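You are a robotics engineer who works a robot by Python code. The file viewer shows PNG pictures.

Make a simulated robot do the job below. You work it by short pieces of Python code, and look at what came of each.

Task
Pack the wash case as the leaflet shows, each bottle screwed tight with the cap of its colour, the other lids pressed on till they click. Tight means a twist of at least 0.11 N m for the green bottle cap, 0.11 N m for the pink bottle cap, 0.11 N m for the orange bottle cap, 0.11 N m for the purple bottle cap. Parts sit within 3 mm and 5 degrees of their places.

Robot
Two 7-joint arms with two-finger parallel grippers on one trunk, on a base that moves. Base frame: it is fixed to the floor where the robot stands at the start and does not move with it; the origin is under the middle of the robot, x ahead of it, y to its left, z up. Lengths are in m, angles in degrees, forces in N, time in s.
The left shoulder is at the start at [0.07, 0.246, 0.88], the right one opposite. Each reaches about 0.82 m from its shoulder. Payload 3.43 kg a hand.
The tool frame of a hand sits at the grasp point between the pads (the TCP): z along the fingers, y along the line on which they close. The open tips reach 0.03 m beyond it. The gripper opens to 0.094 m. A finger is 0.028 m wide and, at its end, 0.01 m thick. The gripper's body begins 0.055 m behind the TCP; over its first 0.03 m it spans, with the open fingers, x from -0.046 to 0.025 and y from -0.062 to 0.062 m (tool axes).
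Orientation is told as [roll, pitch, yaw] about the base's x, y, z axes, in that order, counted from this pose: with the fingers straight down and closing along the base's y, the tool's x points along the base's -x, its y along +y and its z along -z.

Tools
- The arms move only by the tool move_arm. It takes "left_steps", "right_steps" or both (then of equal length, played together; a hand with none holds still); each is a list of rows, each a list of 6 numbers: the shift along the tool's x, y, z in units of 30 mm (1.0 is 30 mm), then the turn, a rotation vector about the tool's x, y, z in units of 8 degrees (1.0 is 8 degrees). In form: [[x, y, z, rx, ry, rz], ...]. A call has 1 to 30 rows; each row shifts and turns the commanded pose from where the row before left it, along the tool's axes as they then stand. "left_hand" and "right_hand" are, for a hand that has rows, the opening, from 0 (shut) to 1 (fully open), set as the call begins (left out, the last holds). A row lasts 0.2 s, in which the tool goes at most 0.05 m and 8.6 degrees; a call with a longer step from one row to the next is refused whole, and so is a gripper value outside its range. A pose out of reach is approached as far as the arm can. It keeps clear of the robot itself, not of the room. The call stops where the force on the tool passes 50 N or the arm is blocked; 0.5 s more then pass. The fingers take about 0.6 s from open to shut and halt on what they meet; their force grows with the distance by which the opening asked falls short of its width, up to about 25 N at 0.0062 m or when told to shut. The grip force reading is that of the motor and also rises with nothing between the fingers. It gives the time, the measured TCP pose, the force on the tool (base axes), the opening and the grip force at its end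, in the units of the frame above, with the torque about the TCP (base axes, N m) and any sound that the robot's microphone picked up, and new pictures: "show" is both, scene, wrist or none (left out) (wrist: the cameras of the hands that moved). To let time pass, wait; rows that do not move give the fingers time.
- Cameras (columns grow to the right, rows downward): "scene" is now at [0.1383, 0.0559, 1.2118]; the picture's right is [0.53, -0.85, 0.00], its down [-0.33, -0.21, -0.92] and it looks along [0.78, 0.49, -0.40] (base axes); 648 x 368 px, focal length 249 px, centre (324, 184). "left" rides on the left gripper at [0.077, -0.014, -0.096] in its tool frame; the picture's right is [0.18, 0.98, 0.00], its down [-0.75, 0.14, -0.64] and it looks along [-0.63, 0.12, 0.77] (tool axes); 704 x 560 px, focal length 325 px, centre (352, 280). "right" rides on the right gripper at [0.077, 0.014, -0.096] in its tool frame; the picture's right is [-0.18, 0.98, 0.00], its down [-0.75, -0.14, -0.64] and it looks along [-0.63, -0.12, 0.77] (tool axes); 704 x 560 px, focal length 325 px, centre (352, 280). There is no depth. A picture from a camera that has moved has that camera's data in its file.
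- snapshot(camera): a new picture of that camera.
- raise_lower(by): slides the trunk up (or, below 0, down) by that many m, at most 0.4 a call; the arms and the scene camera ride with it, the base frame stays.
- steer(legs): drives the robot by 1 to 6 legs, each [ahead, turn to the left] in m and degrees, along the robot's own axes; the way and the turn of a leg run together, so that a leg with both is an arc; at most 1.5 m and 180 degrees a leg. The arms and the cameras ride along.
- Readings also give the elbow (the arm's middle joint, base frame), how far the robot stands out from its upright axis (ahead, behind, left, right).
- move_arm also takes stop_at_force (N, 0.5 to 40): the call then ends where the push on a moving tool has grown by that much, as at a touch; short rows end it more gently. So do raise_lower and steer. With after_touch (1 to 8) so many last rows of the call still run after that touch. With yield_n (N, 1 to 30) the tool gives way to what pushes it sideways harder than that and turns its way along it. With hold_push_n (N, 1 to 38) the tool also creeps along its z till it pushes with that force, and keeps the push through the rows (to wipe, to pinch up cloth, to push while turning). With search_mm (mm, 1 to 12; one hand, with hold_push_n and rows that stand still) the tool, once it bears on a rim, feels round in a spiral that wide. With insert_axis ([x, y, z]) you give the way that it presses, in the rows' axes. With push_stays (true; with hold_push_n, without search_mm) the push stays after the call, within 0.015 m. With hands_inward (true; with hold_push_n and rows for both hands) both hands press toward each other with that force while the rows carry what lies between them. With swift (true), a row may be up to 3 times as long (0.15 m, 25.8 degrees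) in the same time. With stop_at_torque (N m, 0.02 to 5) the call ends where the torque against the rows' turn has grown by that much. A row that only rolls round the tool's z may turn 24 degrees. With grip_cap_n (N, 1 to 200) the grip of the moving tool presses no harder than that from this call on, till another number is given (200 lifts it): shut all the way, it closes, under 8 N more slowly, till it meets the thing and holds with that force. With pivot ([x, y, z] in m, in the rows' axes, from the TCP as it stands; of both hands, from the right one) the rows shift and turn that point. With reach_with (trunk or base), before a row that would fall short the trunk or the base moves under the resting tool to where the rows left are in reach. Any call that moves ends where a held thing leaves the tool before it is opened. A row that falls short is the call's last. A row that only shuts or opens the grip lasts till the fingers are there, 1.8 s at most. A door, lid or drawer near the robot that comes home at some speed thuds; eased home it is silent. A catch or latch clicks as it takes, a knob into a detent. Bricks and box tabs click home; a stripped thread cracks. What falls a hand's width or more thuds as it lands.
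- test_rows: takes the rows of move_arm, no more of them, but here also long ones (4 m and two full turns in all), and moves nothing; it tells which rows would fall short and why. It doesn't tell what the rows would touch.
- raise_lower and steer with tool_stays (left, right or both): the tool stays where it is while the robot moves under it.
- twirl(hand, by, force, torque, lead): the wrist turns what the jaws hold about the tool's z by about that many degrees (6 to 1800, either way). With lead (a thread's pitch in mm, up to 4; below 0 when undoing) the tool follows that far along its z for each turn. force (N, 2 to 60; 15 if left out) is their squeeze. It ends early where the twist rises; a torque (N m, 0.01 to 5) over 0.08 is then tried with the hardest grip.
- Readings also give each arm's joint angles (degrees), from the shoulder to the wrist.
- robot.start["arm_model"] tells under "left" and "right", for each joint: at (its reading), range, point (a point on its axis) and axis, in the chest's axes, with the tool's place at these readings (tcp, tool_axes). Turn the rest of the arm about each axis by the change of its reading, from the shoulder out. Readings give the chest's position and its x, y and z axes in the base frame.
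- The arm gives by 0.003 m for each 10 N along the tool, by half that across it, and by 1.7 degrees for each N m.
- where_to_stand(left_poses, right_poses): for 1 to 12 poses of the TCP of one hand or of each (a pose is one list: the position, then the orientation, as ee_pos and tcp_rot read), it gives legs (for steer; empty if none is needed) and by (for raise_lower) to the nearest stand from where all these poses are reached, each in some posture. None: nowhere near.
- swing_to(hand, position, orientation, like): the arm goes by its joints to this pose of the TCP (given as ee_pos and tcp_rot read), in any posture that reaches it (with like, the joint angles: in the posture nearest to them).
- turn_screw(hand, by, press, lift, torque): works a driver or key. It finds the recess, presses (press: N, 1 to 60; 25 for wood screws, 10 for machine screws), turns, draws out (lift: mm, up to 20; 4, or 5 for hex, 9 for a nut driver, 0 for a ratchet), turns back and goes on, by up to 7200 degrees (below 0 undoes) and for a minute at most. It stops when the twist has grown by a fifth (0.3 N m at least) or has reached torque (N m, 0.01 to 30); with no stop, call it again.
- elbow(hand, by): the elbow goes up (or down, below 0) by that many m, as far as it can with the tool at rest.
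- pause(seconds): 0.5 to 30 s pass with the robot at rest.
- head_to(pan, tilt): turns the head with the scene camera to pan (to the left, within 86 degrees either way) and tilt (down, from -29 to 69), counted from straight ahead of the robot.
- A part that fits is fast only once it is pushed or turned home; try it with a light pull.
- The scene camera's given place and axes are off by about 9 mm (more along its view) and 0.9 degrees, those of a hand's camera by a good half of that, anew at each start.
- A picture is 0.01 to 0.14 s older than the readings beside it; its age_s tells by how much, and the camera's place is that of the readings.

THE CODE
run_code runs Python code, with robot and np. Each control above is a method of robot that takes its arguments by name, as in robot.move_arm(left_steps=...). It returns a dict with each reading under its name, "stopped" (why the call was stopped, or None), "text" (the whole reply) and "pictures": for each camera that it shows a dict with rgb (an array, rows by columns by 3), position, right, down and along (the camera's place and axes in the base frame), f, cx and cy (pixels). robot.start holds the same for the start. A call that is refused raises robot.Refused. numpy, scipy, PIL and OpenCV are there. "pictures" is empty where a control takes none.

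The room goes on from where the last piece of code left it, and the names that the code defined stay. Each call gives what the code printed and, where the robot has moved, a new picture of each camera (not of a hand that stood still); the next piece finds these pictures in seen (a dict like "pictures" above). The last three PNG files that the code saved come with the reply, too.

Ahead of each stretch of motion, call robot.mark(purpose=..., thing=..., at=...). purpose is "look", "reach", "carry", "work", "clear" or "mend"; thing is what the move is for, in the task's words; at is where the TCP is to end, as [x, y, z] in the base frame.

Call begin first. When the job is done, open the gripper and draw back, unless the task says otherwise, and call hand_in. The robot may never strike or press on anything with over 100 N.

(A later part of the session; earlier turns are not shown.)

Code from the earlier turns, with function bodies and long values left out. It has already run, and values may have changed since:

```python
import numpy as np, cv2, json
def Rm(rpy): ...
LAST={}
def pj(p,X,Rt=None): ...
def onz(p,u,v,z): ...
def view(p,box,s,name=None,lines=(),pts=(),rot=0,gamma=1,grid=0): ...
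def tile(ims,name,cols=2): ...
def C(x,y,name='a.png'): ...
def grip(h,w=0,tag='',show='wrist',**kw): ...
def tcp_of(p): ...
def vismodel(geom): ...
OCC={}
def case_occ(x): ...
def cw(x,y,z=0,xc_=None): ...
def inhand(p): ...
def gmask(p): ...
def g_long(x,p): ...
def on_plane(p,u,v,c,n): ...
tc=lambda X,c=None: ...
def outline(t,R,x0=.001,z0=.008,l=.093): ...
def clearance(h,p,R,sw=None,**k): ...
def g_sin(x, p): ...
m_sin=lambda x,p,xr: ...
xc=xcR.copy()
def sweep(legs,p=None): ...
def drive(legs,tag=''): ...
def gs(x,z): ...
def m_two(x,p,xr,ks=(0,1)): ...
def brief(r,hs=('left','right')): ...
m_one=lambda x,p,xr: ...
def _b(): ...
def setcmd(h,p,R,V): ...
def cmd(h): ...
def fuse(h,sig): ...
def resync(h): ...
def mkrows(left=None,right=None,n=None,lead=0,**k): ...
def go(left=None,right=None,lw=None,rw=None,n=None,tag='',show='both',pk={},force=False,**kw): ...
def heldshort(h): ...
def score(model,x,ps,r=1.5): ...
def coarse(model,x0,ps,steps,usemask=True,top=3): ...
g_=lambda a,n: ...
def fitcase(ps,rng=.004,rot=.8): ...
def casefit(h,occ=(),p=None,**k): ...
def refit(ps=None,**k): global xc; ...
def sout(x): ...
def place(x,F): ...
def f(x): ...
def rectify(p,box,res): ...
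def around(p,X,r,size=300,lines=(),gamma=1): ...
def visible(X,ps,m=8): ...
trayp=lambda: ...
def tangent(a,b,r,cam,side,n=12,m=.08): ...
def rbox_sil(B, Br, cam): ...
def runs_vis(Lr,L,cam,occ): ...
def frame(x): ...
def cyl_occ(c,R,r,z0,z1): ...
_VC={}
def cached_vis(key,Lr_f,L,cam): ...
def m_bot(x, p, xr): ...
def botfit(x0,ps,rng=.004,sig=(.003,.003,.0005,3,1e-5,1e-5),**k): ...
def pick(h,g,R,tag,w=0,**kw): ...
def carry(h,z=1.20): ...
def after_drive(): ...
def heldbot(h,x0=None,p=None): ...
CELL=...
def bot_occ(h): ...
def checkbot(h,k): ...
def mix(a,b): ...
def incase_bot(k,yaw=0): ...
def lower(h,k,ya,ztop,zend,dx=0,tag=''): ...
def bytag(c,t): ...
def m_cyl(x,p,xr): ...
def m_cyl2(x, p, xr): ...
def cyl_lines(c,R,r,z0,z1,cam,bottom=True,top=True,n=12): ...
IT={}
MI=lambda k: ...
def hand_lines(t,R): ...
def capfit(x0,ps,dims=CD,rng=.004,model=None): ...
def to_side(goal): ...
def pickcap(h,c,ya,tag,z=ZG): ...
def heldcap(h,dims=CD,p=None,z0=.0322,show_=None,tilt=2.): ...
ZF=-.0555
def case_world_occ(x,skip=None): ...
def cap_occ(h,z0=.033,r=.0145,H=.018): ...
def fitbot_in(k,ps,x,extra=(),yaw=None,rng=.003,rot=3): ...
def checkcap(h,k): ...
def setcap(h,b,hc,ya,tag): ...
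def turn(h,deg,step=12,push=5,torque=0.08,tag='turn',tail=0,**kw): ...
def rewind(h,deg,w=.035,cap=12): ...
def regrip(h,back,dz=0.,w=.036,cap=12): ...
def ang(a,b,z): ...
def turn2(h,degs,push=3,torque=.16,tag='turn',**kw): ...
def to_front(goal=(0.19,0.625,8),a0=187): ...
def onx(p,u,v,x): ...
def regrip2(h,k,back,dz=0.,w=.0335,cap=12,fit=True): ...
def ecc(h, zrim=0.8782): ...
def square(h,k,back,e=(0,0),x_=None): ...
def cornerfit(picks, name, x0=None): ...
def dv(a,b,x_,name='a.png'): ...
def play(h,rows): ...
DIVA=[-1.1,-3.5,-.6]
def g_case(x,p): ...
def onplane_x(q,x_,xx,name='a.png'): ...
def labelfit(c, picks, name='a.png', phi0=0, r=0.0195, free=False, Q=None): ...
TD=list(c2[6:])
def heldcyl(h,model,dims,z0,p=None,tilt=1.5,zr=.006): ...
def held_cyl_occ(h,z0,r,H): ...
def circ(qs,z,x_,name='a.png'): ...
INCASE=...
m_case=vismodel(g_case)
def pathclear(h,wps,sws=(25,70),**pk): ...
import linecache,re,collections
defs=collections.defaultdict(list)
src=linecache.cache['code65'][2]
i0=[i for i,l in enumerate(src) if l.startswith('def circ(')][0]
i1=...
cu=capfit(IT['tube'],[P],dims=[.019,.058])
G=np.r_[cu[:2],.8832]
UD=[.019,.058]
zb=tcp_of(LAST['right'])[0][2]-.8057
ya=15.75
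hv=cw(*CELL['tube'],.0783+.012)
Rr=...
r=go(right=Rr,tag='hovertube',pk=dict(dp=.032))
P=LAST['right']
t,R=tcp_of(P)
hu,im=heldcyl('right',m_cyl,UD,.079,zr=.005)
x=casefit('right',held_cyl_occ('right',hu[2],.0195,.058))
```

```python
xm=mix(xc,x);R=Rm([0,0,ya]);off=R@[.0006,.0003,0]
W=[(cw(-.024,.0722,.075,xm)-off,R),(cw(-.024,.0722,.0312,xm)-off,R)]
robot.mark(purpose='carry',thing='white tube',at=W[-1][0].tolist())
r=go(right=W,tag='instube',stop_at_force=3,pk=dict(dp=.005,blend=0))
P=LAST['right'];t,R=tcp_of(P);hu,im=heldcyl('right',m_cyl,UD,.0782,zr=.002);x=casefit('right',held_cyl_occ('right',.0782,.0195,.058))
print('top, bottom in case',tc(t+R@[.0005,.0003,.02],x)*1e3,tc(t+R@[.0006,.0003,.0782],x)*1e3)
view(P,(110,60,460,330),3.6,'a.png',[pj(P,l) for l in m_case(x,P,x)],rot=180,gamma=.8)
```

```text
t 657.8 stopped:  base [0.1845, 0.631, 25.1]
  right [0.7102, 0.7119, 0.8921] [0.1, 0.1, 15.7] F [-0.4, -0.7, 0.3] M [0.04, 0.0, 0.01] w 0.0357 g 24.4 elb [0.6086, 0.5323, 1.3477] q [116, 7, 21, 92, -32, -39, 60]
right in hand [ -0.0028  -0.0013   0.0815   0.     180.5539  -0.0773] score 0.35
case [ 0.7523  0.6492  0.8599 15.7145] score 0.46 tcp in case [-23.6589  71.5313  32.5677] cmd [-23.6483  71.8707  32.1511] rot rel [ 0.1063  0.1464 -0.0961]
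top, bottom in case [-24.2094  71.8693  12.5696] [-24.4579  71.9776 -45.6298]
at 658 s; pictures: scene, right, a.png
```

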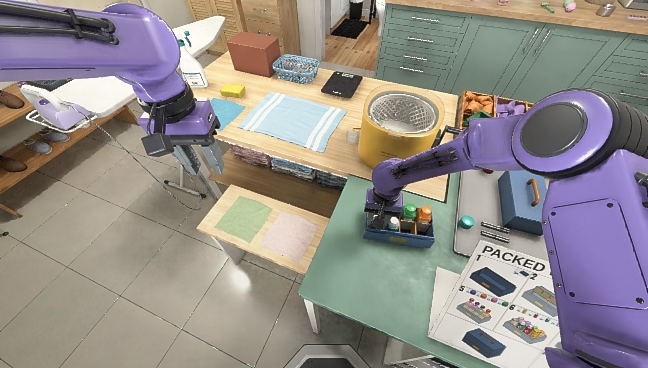

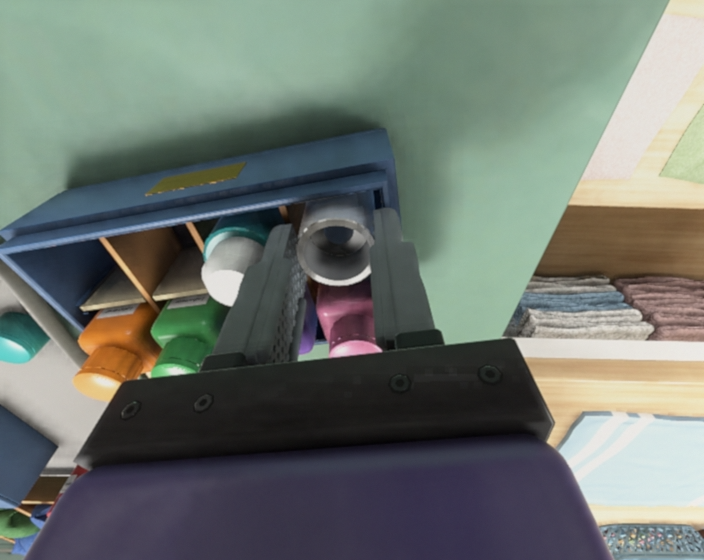

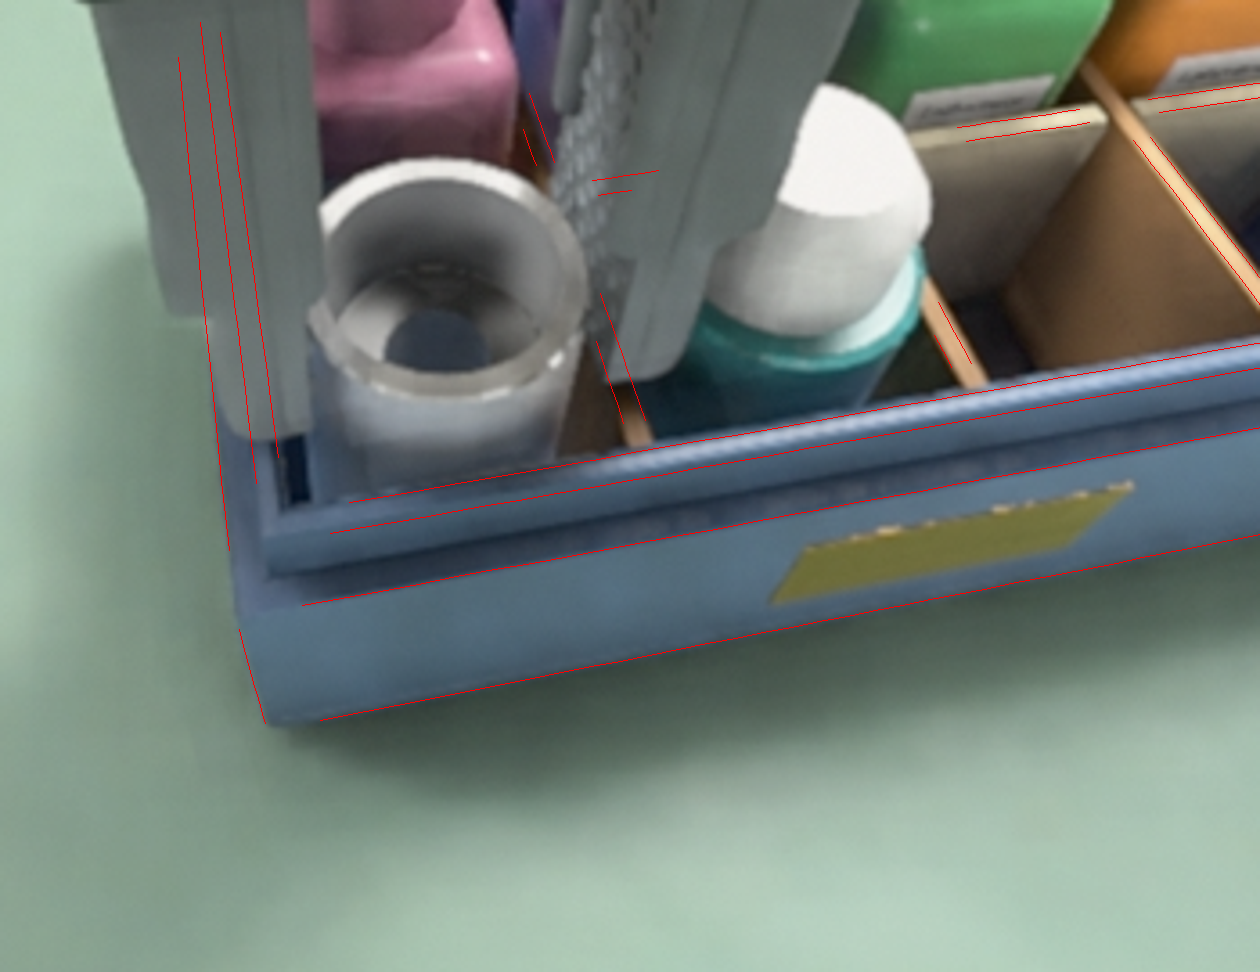

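```python
robot.mark(purpose='clear',thing='white tube',at=t.tolist())
r=grip('right',.0405,'opentube');print([l for l in r['text'].split('\n') if 'sound' in l or 'heard' in l or 'micro' in l])
P=LAST['right'];x=casefit('right',[('cyl',cw(-.024,.072,-.026,x),np.eye(3),(.0195,.059))]);OCC[P['id']]=case_occ(x)
def cylin(k,P,x,dims,model=m_cyl,rng=.003,extra=()):
    ps=P if isinstance(P,list) else [P]
    for p in ps: OCC[p['id']]=case_occ(x)+list(extra)
    _VC.clear();c=capfit(np.r_[cw(*CELL[k],ZF,x),0,0,0],ps,dims=dims,rng=rng,model=model);print(k,'rel cell mm',(tc(c[:3],x)-[*CELL[k],ZF])*1e3);return c
cu=cylin('tube',P,x,UD)
view(P,(200,130,460,330),4.6,'a.png',[pj(P,l) for l in m_cyl(cu,P,cu)],rot=180,gamma=.8)
```

```text
t 658.3 stopped:  base [0.1845, 0.631, 25.1]
  right [0.7102, 0.7121, 0.8922] [0.1, 0.1, 16.1] F [-0.1, -0.3, 1.1] M [0.01, -0.01, 0.0] w 0.041 g 0.4 elb [0.6086, 0.5323, 1.3477] q [116, 7, 22, 92, -32, -39, 60]
  extra {'right_mean force': [-0.3, 0.21, 0.25]}
[]
case [ 0.752   0.6495  0.8597 15.6851] score 0.45 tcp in case [-23.4014  71.5445  32.2934] cmd [-23.4469  71.5236  32.3887] rot rel [0.0925 0.1578 0.3837]
cyl [0.7089 0.7119 0.8062] score 0.54
tube rel cell mm [-0.6193 -0.2242  2.0164]
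at 658 s; pictures: scene, right, a.png
```

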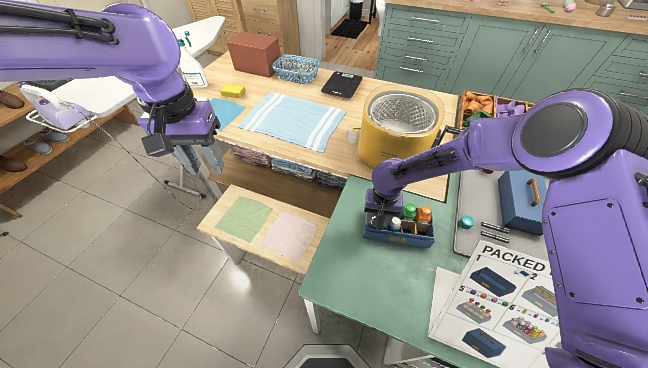

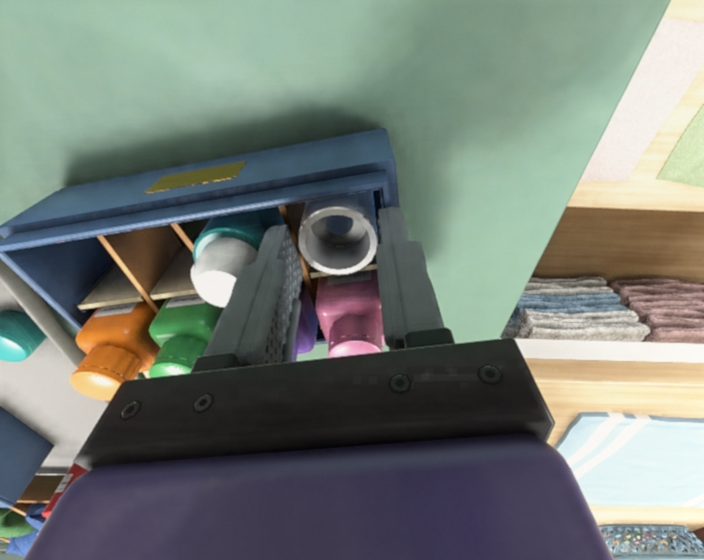

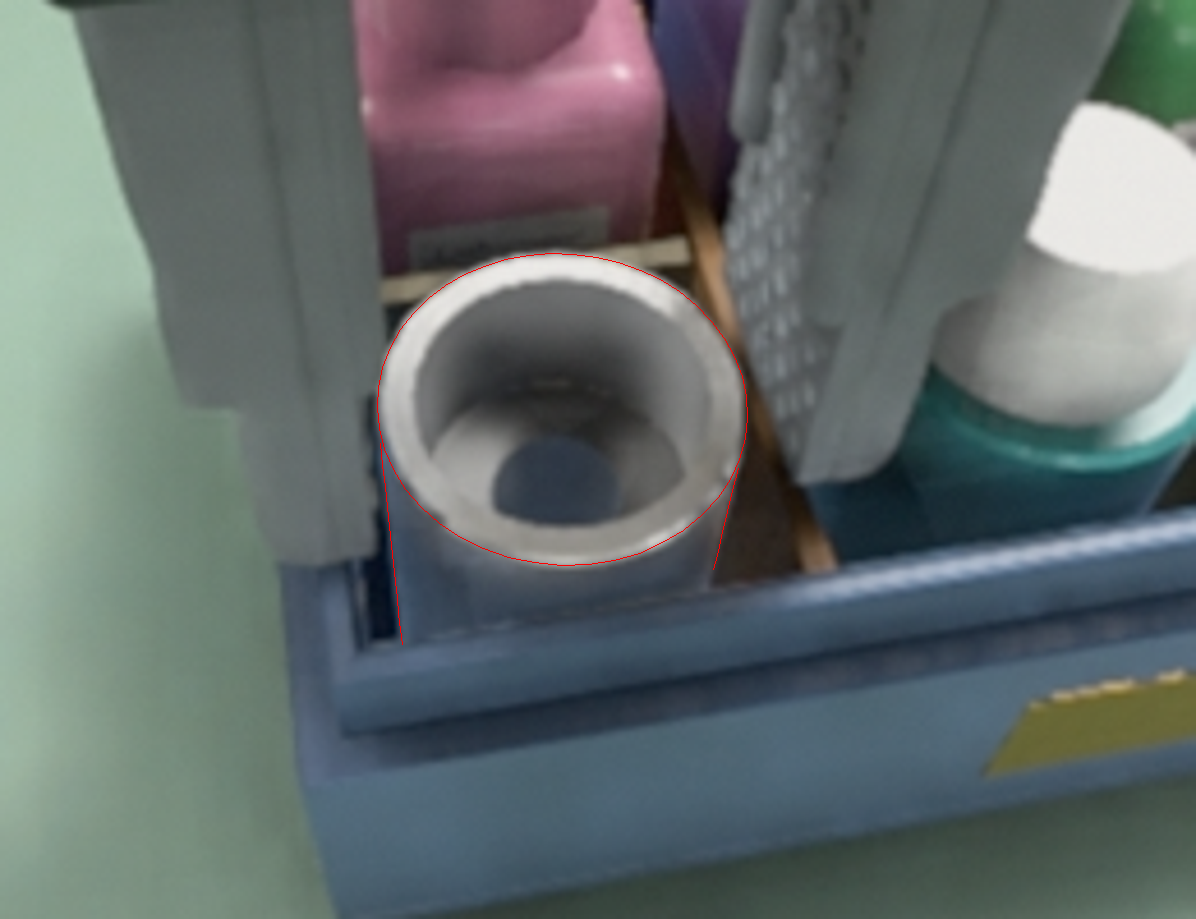

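```python
t,R=cmd('right');hv=cw(-.024,.024,.085)
robot.mark(purpose='clear',thing='white tube',at=hv.tolist())
r=go(right=[(t+[0,0,.045],R),(hv,R)],tag='aftertube',pk=dict(dp=.02,blend=.015))
INCASE+=[('cyl',np.array([-.0245,.072,-.026]),np.eye(3),(.0192,.059))];m_case=vismodel(g_case)
P=LAST['right'];x=casefit('right',[])
cu=cylin('tube',P,x,UD);ct=cylin('teal',P,x,TD,m_cyl2,rng=.006)
view(P,(150,90,500,310),3.7,'a.png',[pj(P,l) for l in m_cyl(cu,P,cu)+m_cyl2(ct,P,ct)],rot=180,gamma=.8)
```

```text
t 660.2 stopped:  base [0.1845, 0.631, 25.1]
  right [0.7227, 0.667, 0.9442] [0.1, 0.1, 16.2] F [0.4, -0.3, -0.3] M [-0.02, 0.0, -0.04] w 0.041 g 0.1 elb [0.6026, 0.4843, 1.3885] q [126, 15, 19, 100, -32, -43, 57]
case [ 0.7527  0.6507  0.8602 15.6631] score 0.49 tcp in case [-24.458   23.7934  84.8608] cmd [-24.7078  23.5131  84.6332] rot rel [0.1009 0.0618 0.5041]
cyl [0.7095 0.7127 0.8067] score 0.83
tube rel cell mm [-0.8607 -0.6313  2.0744]
cyl [0.7257 0.662  0.8068] score 0.69
teal rel cell mm [ 1.0539 -5.5275  2.1792]
at 660 s; pictures: scene, right, a.png
```

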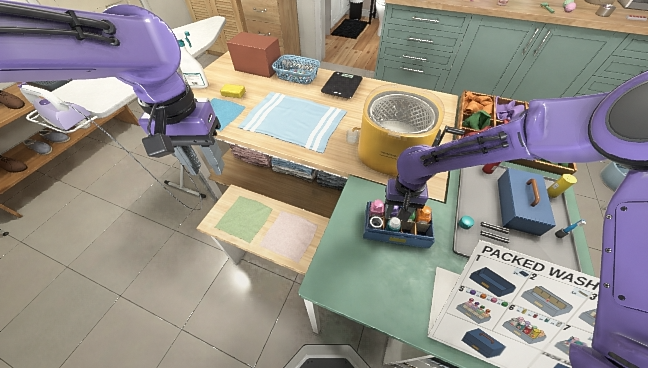

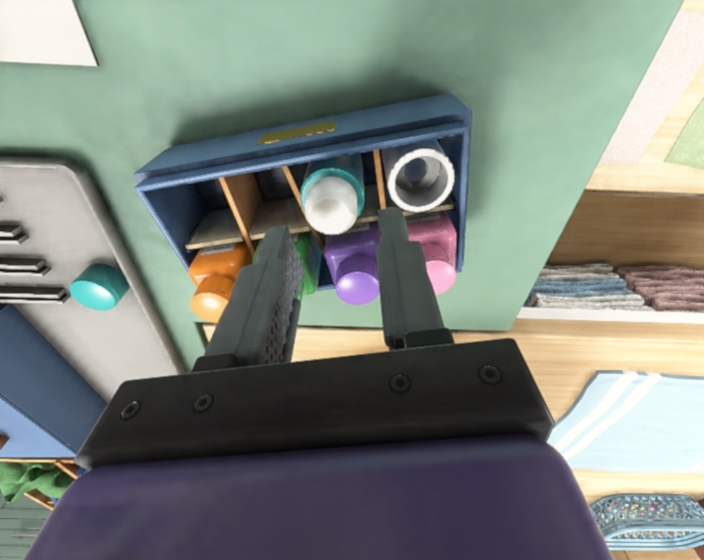

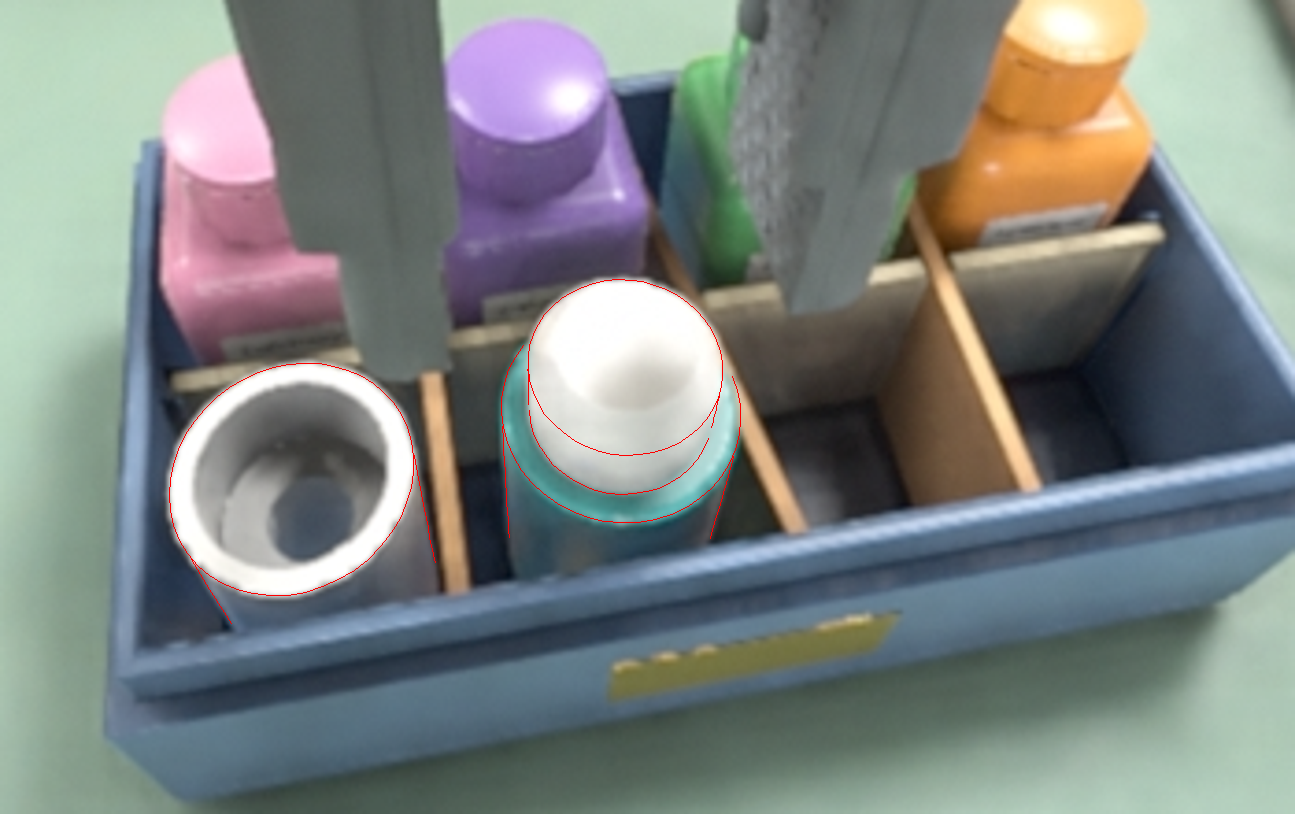

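```python
dv((655,220),(797,527),x);dv((431,376),(458,588),x);dv((918,215),(1030,485),x)
tile([view(P,(295,145,375,200),15,None,rot=180,gamma=.55)],'b.png')
```

```text
ends [19.3  1.7] [-43.4  -7. ] angle 7.9
ends [-6.4 48.2] [-43.5  48.1] angle 0.1
ends [ 11.6 -49. ] [-43.4 -47.2] angle -1.9
at 660 s; pictures: b.png
```

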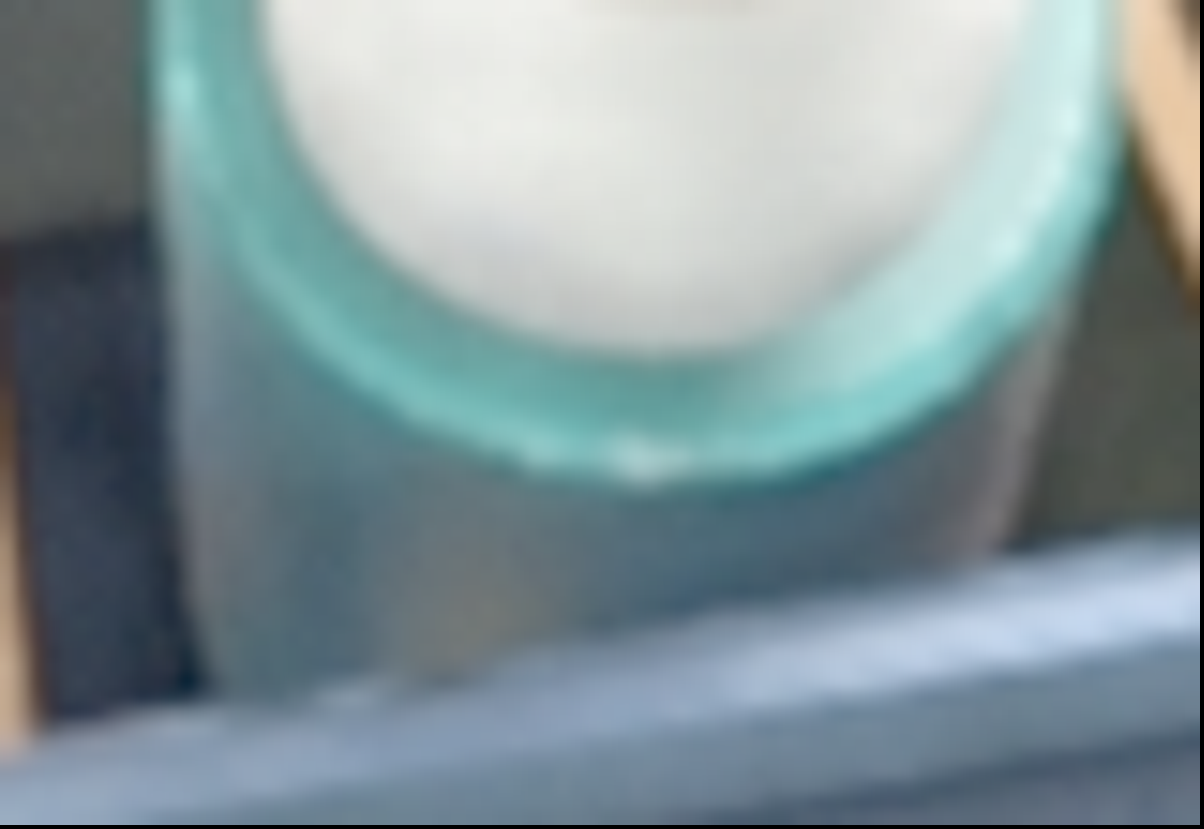

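```python
DIVA[:]=[-1.7,7.9,0.];m_case=vismodel(g_case);xc[:4]=[.7523,.6500,.8598,15.7]
R=Rm([0,0,ya]);G=np.r_[ct[:2],x[2]+.0378]
robot.mark(purpose='mend',thing='teal roll-on',at=G.tolist())
r=go(right=[(G+[0,0,.028],R),(G,R)],tag='atteal2',show='wrist',pk=dict(dp=.008,blend=.008),stop_at_force=4);assert not r['stopped']
r=grip('right',0,'gripteal2');assert .027<r['right_width']<.031
xm=mix(xc,x);r=go(right=[(cw(-.024,.0235,.0378+.026,xm),R)],tag='liftteal2',pk=dict(dp=.01),show='wrist')
P=LAST['right'];t,R=tcp_of(P);x=casefit('right',held_cyl_occ('right',.092,.02,.08))
ht,im=heldcyl('right',m_cyl2,TD,.0915,zr=.001)
tile([view(P,(280,150,390,290),7,None,rot=180,gamma=.8),im],'a.png')
```

```text
t 662.8 stopped:  base [0.1845, 0.631, 25.1]
  right [0.7267, 0.6623, 0.8972] [0.1, 0.3, 15.6] F [-0.7, 0.7, -0.2] M [0.01, 0.04, -0.02] w 0.041 g 0.1 elb [0.6131, 0.4983, 1.3604] q [119, 14, 18, 96, -34, -38, 55]
t 663.5 stopped:  base [0.1845, 0.631, 25.1]
  right [0.7269, 0.6624, 0.8971] [0.1, 0.3, 15.7] F [0.0, -0.5, 0.3] M [0.0, 0.02, -0.02] w 0.0285 g 25.2 elb [0.6129, 0.4958, 1.3569] q [119, 14, 18, 96, -34, -38, 55]
  extra {'right_mean force': [-0.11, 0.38, -0.26]}
t 664.9 stopped:  base [0.1845, 0.631, 25.1]
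  right [0.724, 0.6655, 0.9234] [0.1, 0.3, 15.6] F [-0.1, 0.3, -0.3] M [0.0, 0.01, 0.04] w 0.0285 g 25.0 elb [0.6071, 0.4908, 1.3736] q [123, 14, 18, 98, -32, -40, 56]
case [ 0.7527  0.6498  0.8602 15.6635] score 0.47 tcp in case [-24.1058  22.6932  63.7141] cmd [-24.082   23.6574  63.6431] rot rel [ 0.0797  0.2715 -0.0493]
right in hand [  0.001    0.       0.0891  -0.     180.3871  -0.6614] score 0.33
at 665 s; pictures: scene, right, a.png
```

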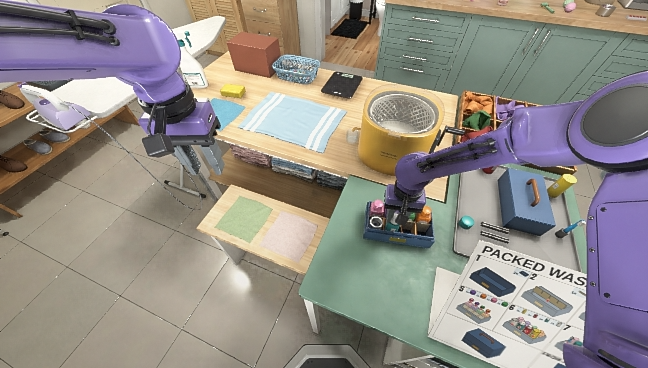

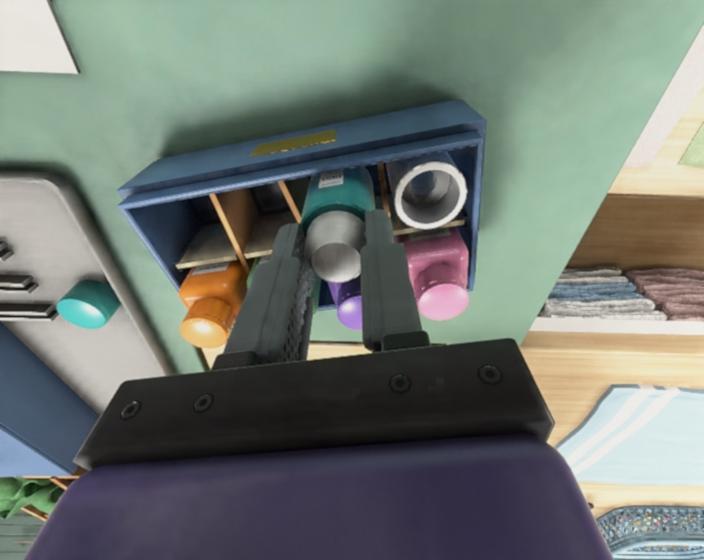

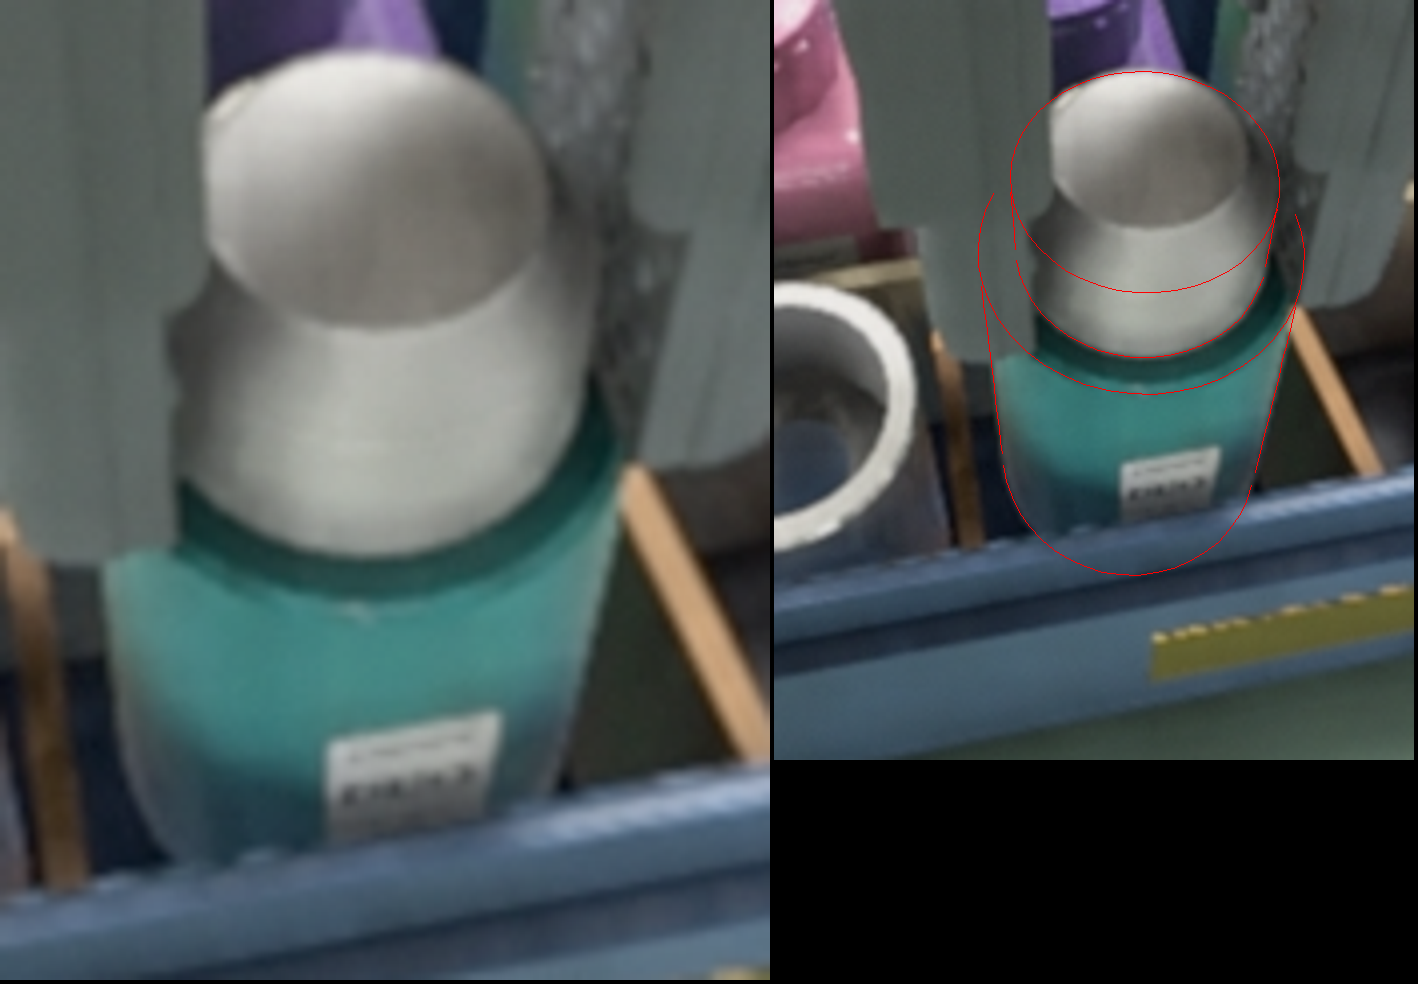

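```python
zl=t[2]-.0915+.0412
a1=ang((327,742),(501,711),zl);print(a1)
axis=tc(t+R@(ht[:3]+[0,0,-.04]),x)*1e3;mid=(a1[1]+a1[2])/2;print('axis',axis,'label mid',mid,'angle',np.degrees(np.arctan2(-(mid-axis)[1],-(mid-axis)[0])))
# label mid against the body's silhouette at the same height
for q in((122,715),(572,690)): print(tc(onz(*C(*q),zl-.018),x)*1e3)
lt=labelfit(t+R@[0,0,.0915],[(327,742),(501,711),None,None],phi0=195);print('target',x[3]+180)
```

```text
(np.float64(0.0010115581190177636), array([-44.2611,  28.8864,  13.4141]), array([-44.2608,  16.3963,  13.4141]))
axis [-25.372   22.7918  14.5788] label mid [-44.261   22.6414  13.4141] angle 0.4561357141724812
[-31.5887  42.3045  -4.5859]
[-36.0209   6.9769  -4.5859]
label phi 196.4 w,z1,z0,dx,dy [ 12.6  40.7 621.9   0.   -0. ] res [ 0.1 -0.2  0.   0.2  0.  -0.  -0.6]
target 195.66353018732434
at 665 s; pictures: none, as the robot has not moved
```

```python
xm=mix(xc,x);R=Rm([0,0,ya])
robot.mark(purpose='mend',thing='teal roll-on',at=cw(-.0234,.0239,.0378,xm).tolist())
r=go(right=[(cw(-.0234,.0239,.055,xm),R),(cw(-.0234,.0239,.033,xm),R)],tag='insteal2',stop_at_force=3,pk=dict(dp=.005,blend=0),show='wrist')
P=LAST['right'];x=casefit('right',held_cyl_occ('right',.092,.02,.08))
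r=grip('right',.035,'openteal2')
P=LAST['right'];x=casefit('right',held_cyl_occ('right',.092,.02,.08));ct=cylin('teal',P,x,TD,m_cyl2);cu=cylin('tube',P,x,UD)
view(P,(150,110,510,330),3.6,'a.png',[pj(P,l) for l in m_cyl(cu,P,cu)+m_cyl2(ct,P,ct)],rot=180,gamma=.8)
```

```text
t 667.1 stopped: stopped in row 8 (right hand): the force on the tool changed by as much as was asked; the  base [0.1845, 0.631, 25.1]
  right [0.7223, 0.6673, 0.8974] [-0.1, 0.0, 16.1] F [0.1, 0.0, 0.2] M [0.02, 0.04, -0.02] w 0.0285 g 24.5 elb [0.6129, 0.5018, 1.3609] q [119, 13, 18, 96, -36, -38, 57]
case [ 0.7514  0.6507  0.8601 15.6502] score 0.43 tcp in case [-23.8252  22.9454  37.3718] cmd [-23.1148  22.8555  37.371 ] rot rel [-0.1505 -0.0237  0.4178]
t 667.6 stopped:  base [0.1845, 0.631, 25.1]
  right [0.7224, 0.6673, 0.8971] [-0.1, -0.1, 16.1] F [0.3, 0.1, -0.6] M [0.0, -0.01, 0.02] w 0.0348 g 0.2 elb [0.6156, 0.5015, 1.3593] q [119, 13, 18, 96, -36, -37, 57]
  extra {'right_mean force': [-0.17, 0.04, 0.36]}
case [ 0.7513  0.6507  0.8601 15.6632] score 0.41 tcp in case [-23.6673  22.9848  37.1179] cmd [-23.0372  22.8969  37.402 ] rot rel [-0.1456 -0.1229  0.3968]
cyl [0.7233 0.6654 0.8057] score 0.29
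teal rel cell mm [ 1.0319 -1.9953  1.1109]
cyl [0.7082 0.7128 0.8065] score 0.58
tube rel cell mm [-0.6945 -0.5709  1.9554]
at 668 s; pictures: scene, right, a.png
```

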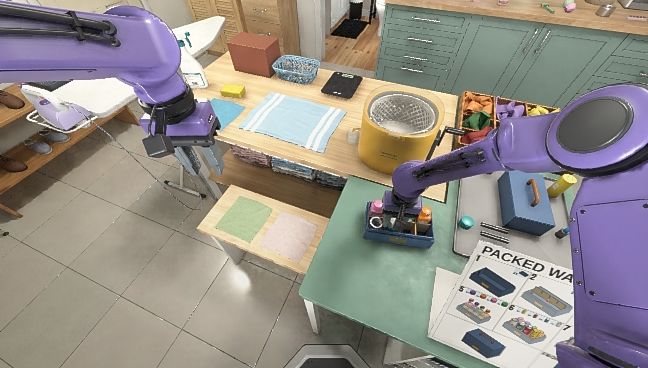

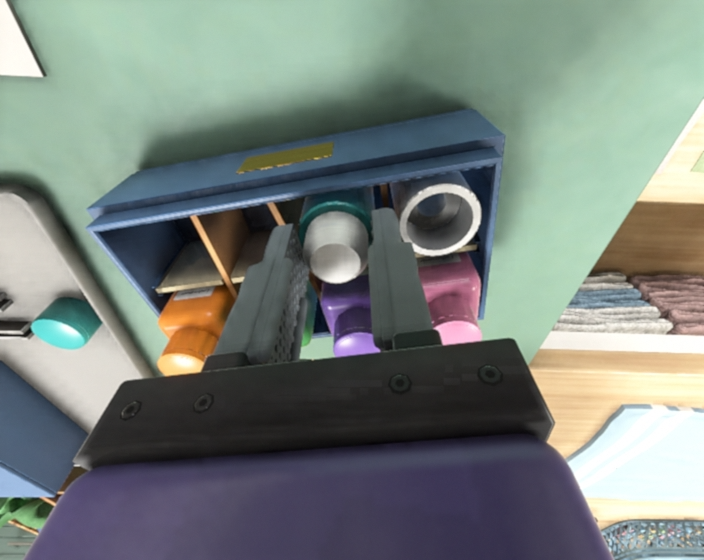

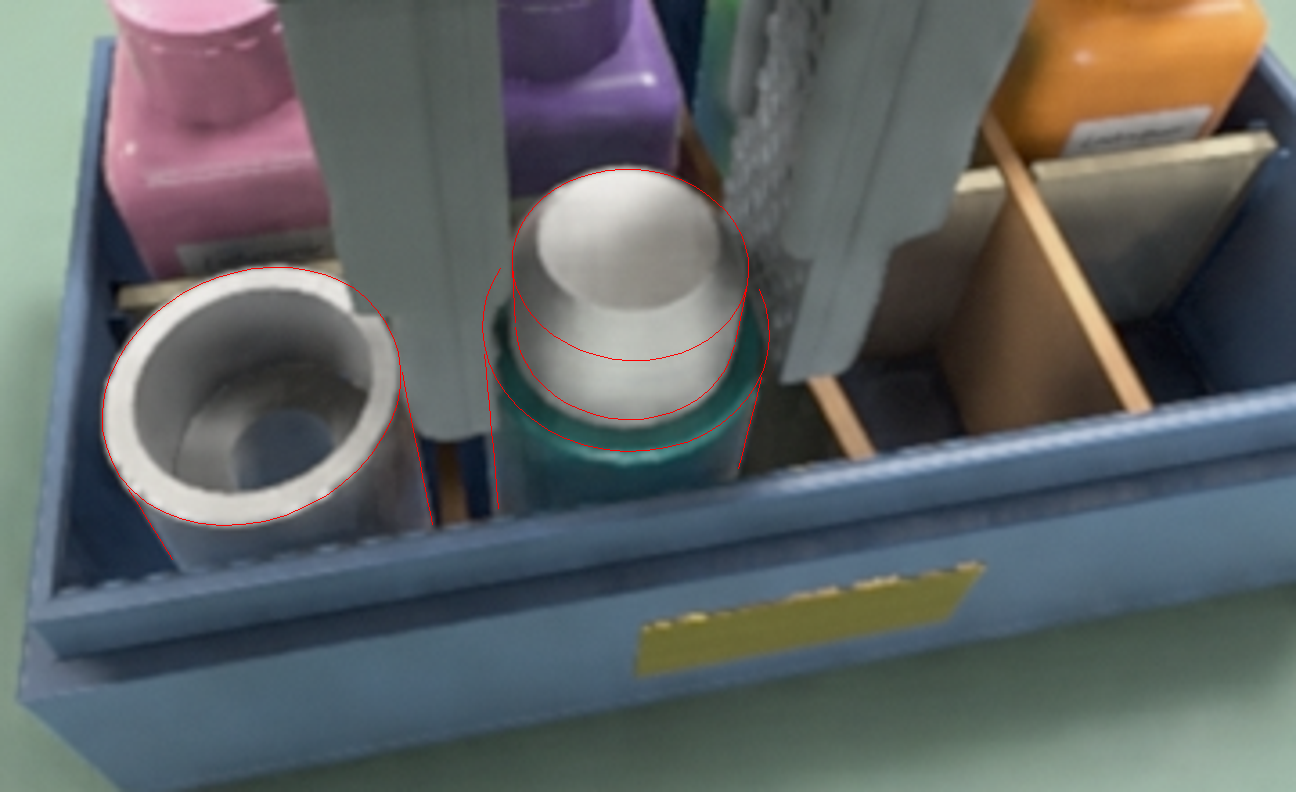

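```python
xm=mix(xc,x);t,R0_=cmd('right');R=Rm([0,0,ya])
robot.mark(purpose='mend',thing='middle short divider',at=cw(-.028,-.012,.016,xm).tolist())
r=go(right=[(t+[0,0,.034],R),(cw(-.026,-.012,.072,xm),R),(cw(-.028,-.0255,.056,xm),R)],tag='overred',pk=dict(dp=.015,blend=.008),show='wrist')
P=LAST['right'];x=casefit('right',[]);ct=cylin('teal',P,x,TD,m_cyl2)
view(P,(150,110,510,330),3.6,'a.png',[pj(P,l) for l in m_cyl2(ct,P,ct)+m_case(x,P,x)],rot=180,gamma=.8)
```

```text
t 669.7 stopped:  base [0.1845, 0.631, 25.1]
  right [0.7313, 0.6181, 0.9162] [-0.2, -0.1, 15.5] F [0.7, 0.7, -0.1] M [0.01, -0.02, 0.01] w 0.0348 g 0.1 elb [0.6123, 0.4646, 1.3793] q [124, 19, 14, 102, -36, -37, 52]
case [ 0.7521  0.6506  0.8604 15.7343] score 0.47 tcp in case [-27.8483 -25.5447  55.5099] cmd [-28.1612 -25.6017  55.5375] rot rel [-0.1821 -0.0969 -0.1921]
cyl [0.7223 0.6652 0.8071] score 0.53
teal rel cell mm [-0.6931 -1.5383  2.2347]
at 670 s; pictures: scene, right, a.png
```

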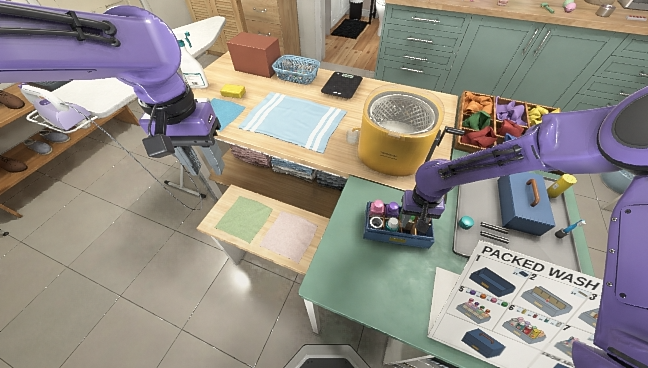

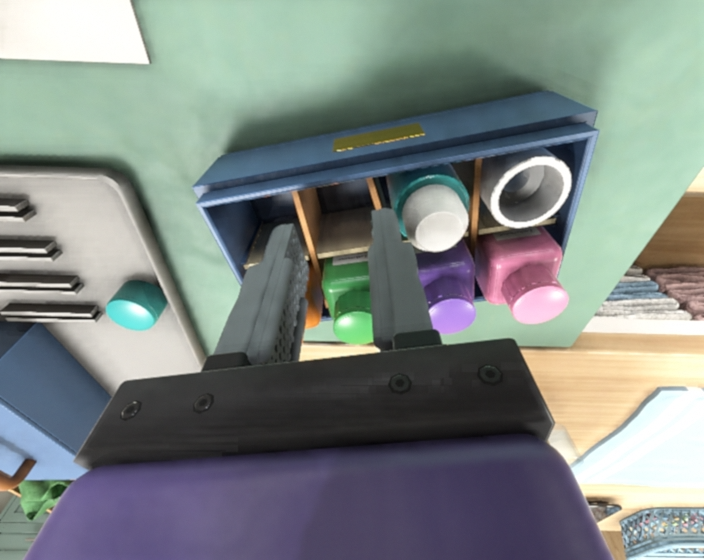

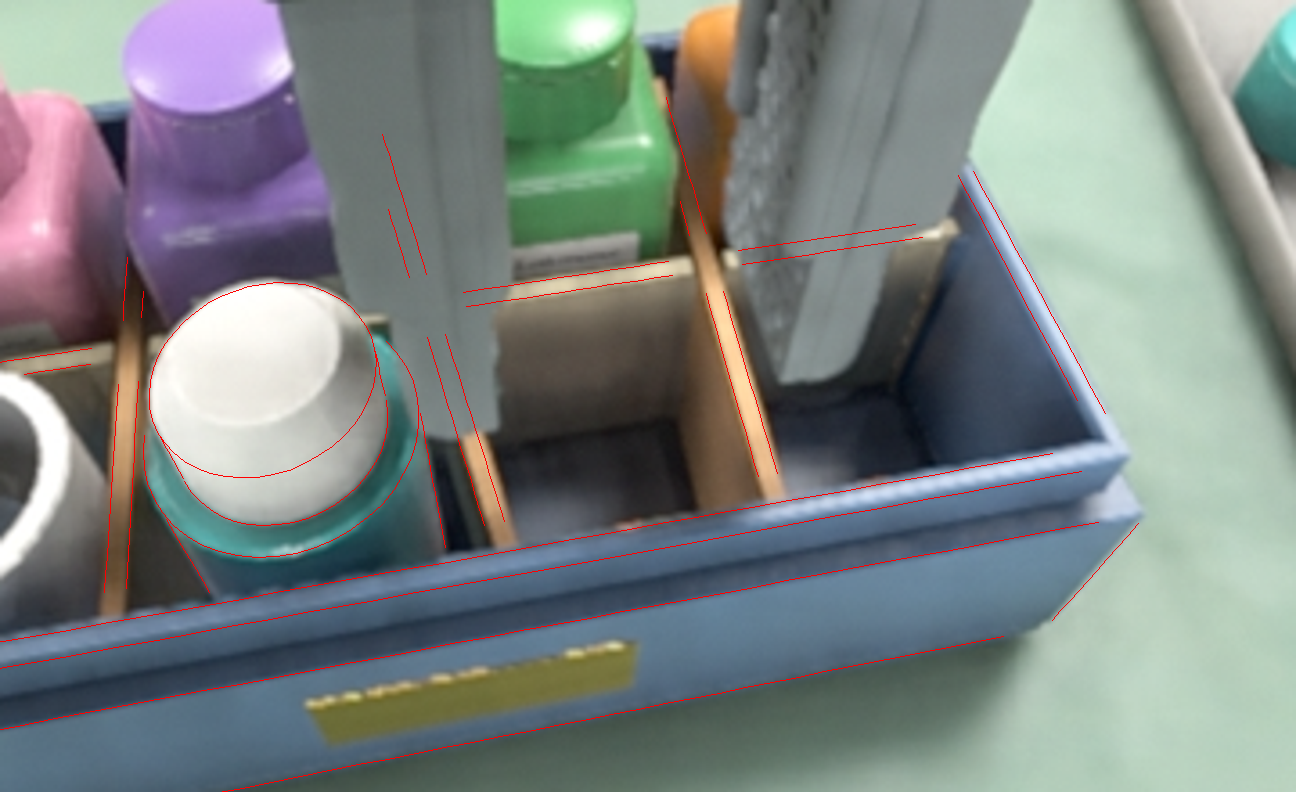

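```python
xm=mix(xc,x)
r=go(right=[(cw(-.028,-.0245,.0165,xm),R),(cw(-.028,-.0122,.0165,xm),R)],rw=0,tag='pushdiv',pk=dict(dp=.004,blend=.003),show='both',stop_at_force=4)
P=LAST['right'];DIVA[1]=0;m_case=vismodel(g_case);x=casefit('right',[]);ct=cylin('teal',P,x,TD,m_cyl2)
view(P,(150,110,560,350),3.2,'a.png',[pj(P,l) for l in m_cyl2(ct,P,ct)+m_case(x,P,x)],rot=180,gamma=.8)
```

```text
t 673.1 stopped:  base [0.1845, 0.631, 25.1]
  right [0.7283, 0.6309, 0.876] [-0.3, -0.1, 15.4] F [1.0, 0.0, -0.3] M [0.03, -0.01, -0.01] w 0.0001 g 19.9 elb [0.621, 0.4868, 1.3517] q [117, 16, 15, 97, -38, -33, 54]
case [ 0.753   0.6499  0.8602 15.7366] score 0.36 tcp in case [-29.006  -11.3155  16.385 ] cmd [-28.7887 -11.5392  16.4152] rot rel [-0.2372 -0.1031 -0.2462]
cyl [0.7229 0.6654 0.8068] score 0.49
teal rel cell mm [-0.7683 -0.6563  2.1279]
at 673 s; pictures: scene, right, a.png
```

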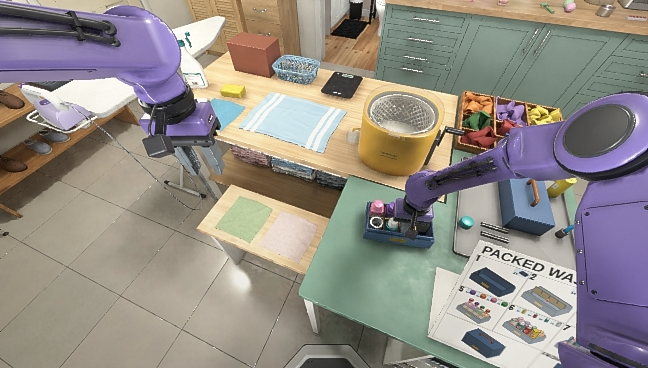

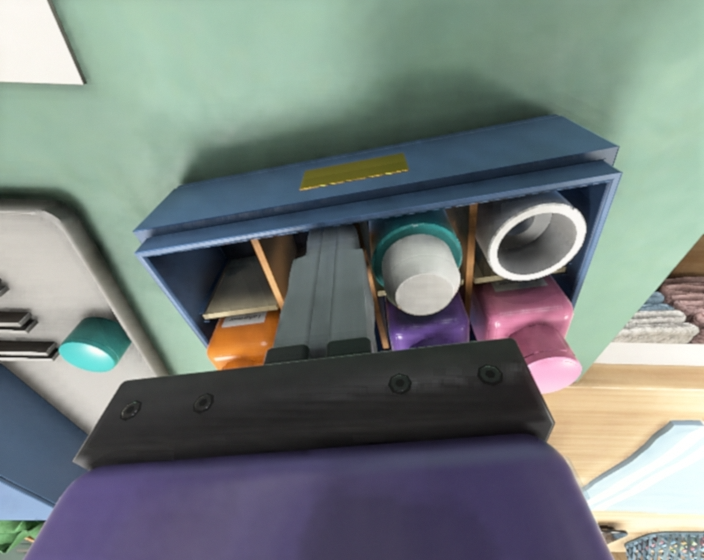

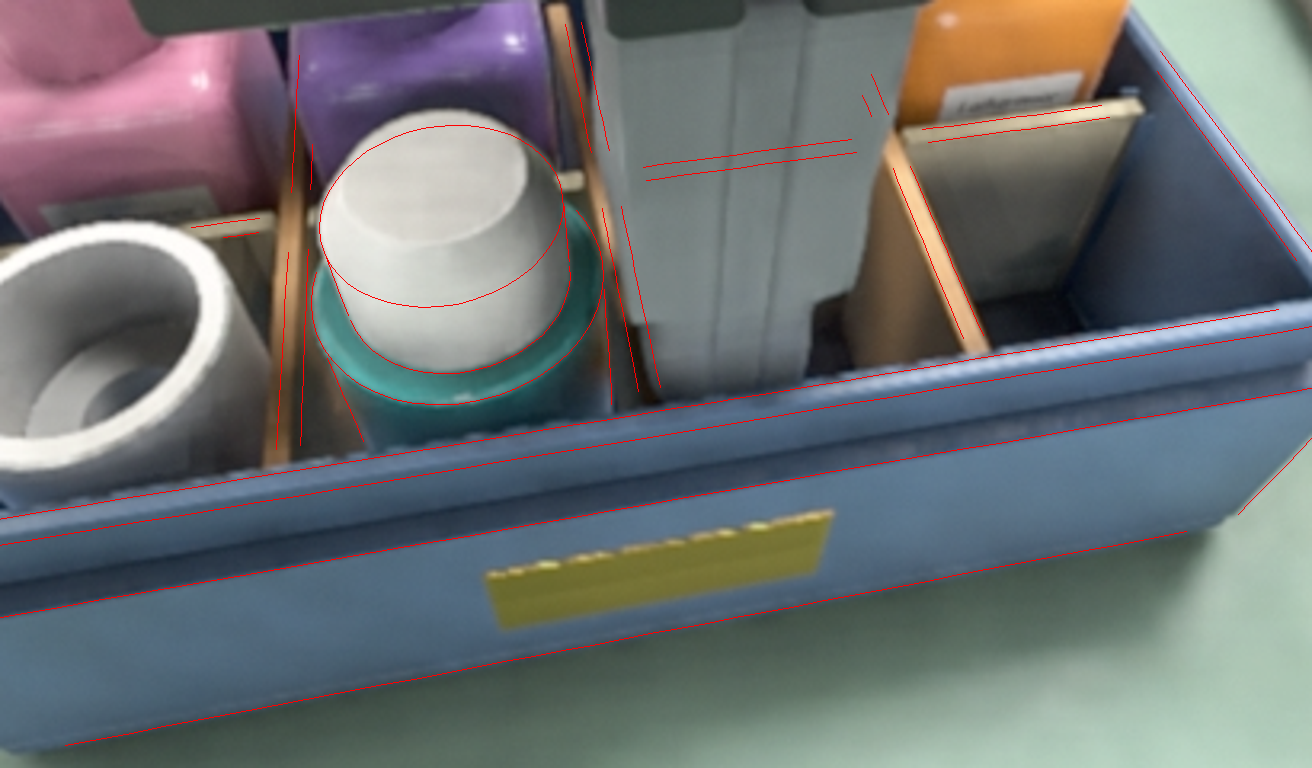

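```python
dv((558,10),(650,385),x);dv((558,10),(600,200),x);dv((293,200),(276,460),x);dv((892,140),(977,345),x)
view(P,(340,200,410,360),6,'b.png',[],rot=180,gamma=.6)
```

```text
ends [44.3  2. ] [-39.1  -0.5] angle 1.7
ends [44.3  2. ] [-4.3  1.3] angle 0.9
ends [ 4.4 48.9] [-41.4  49.2] angle -0.4
ends [  0.1 -48.6] [-41.1 -47.1] angle -2.0
at 673 s; pictures: b.png
```

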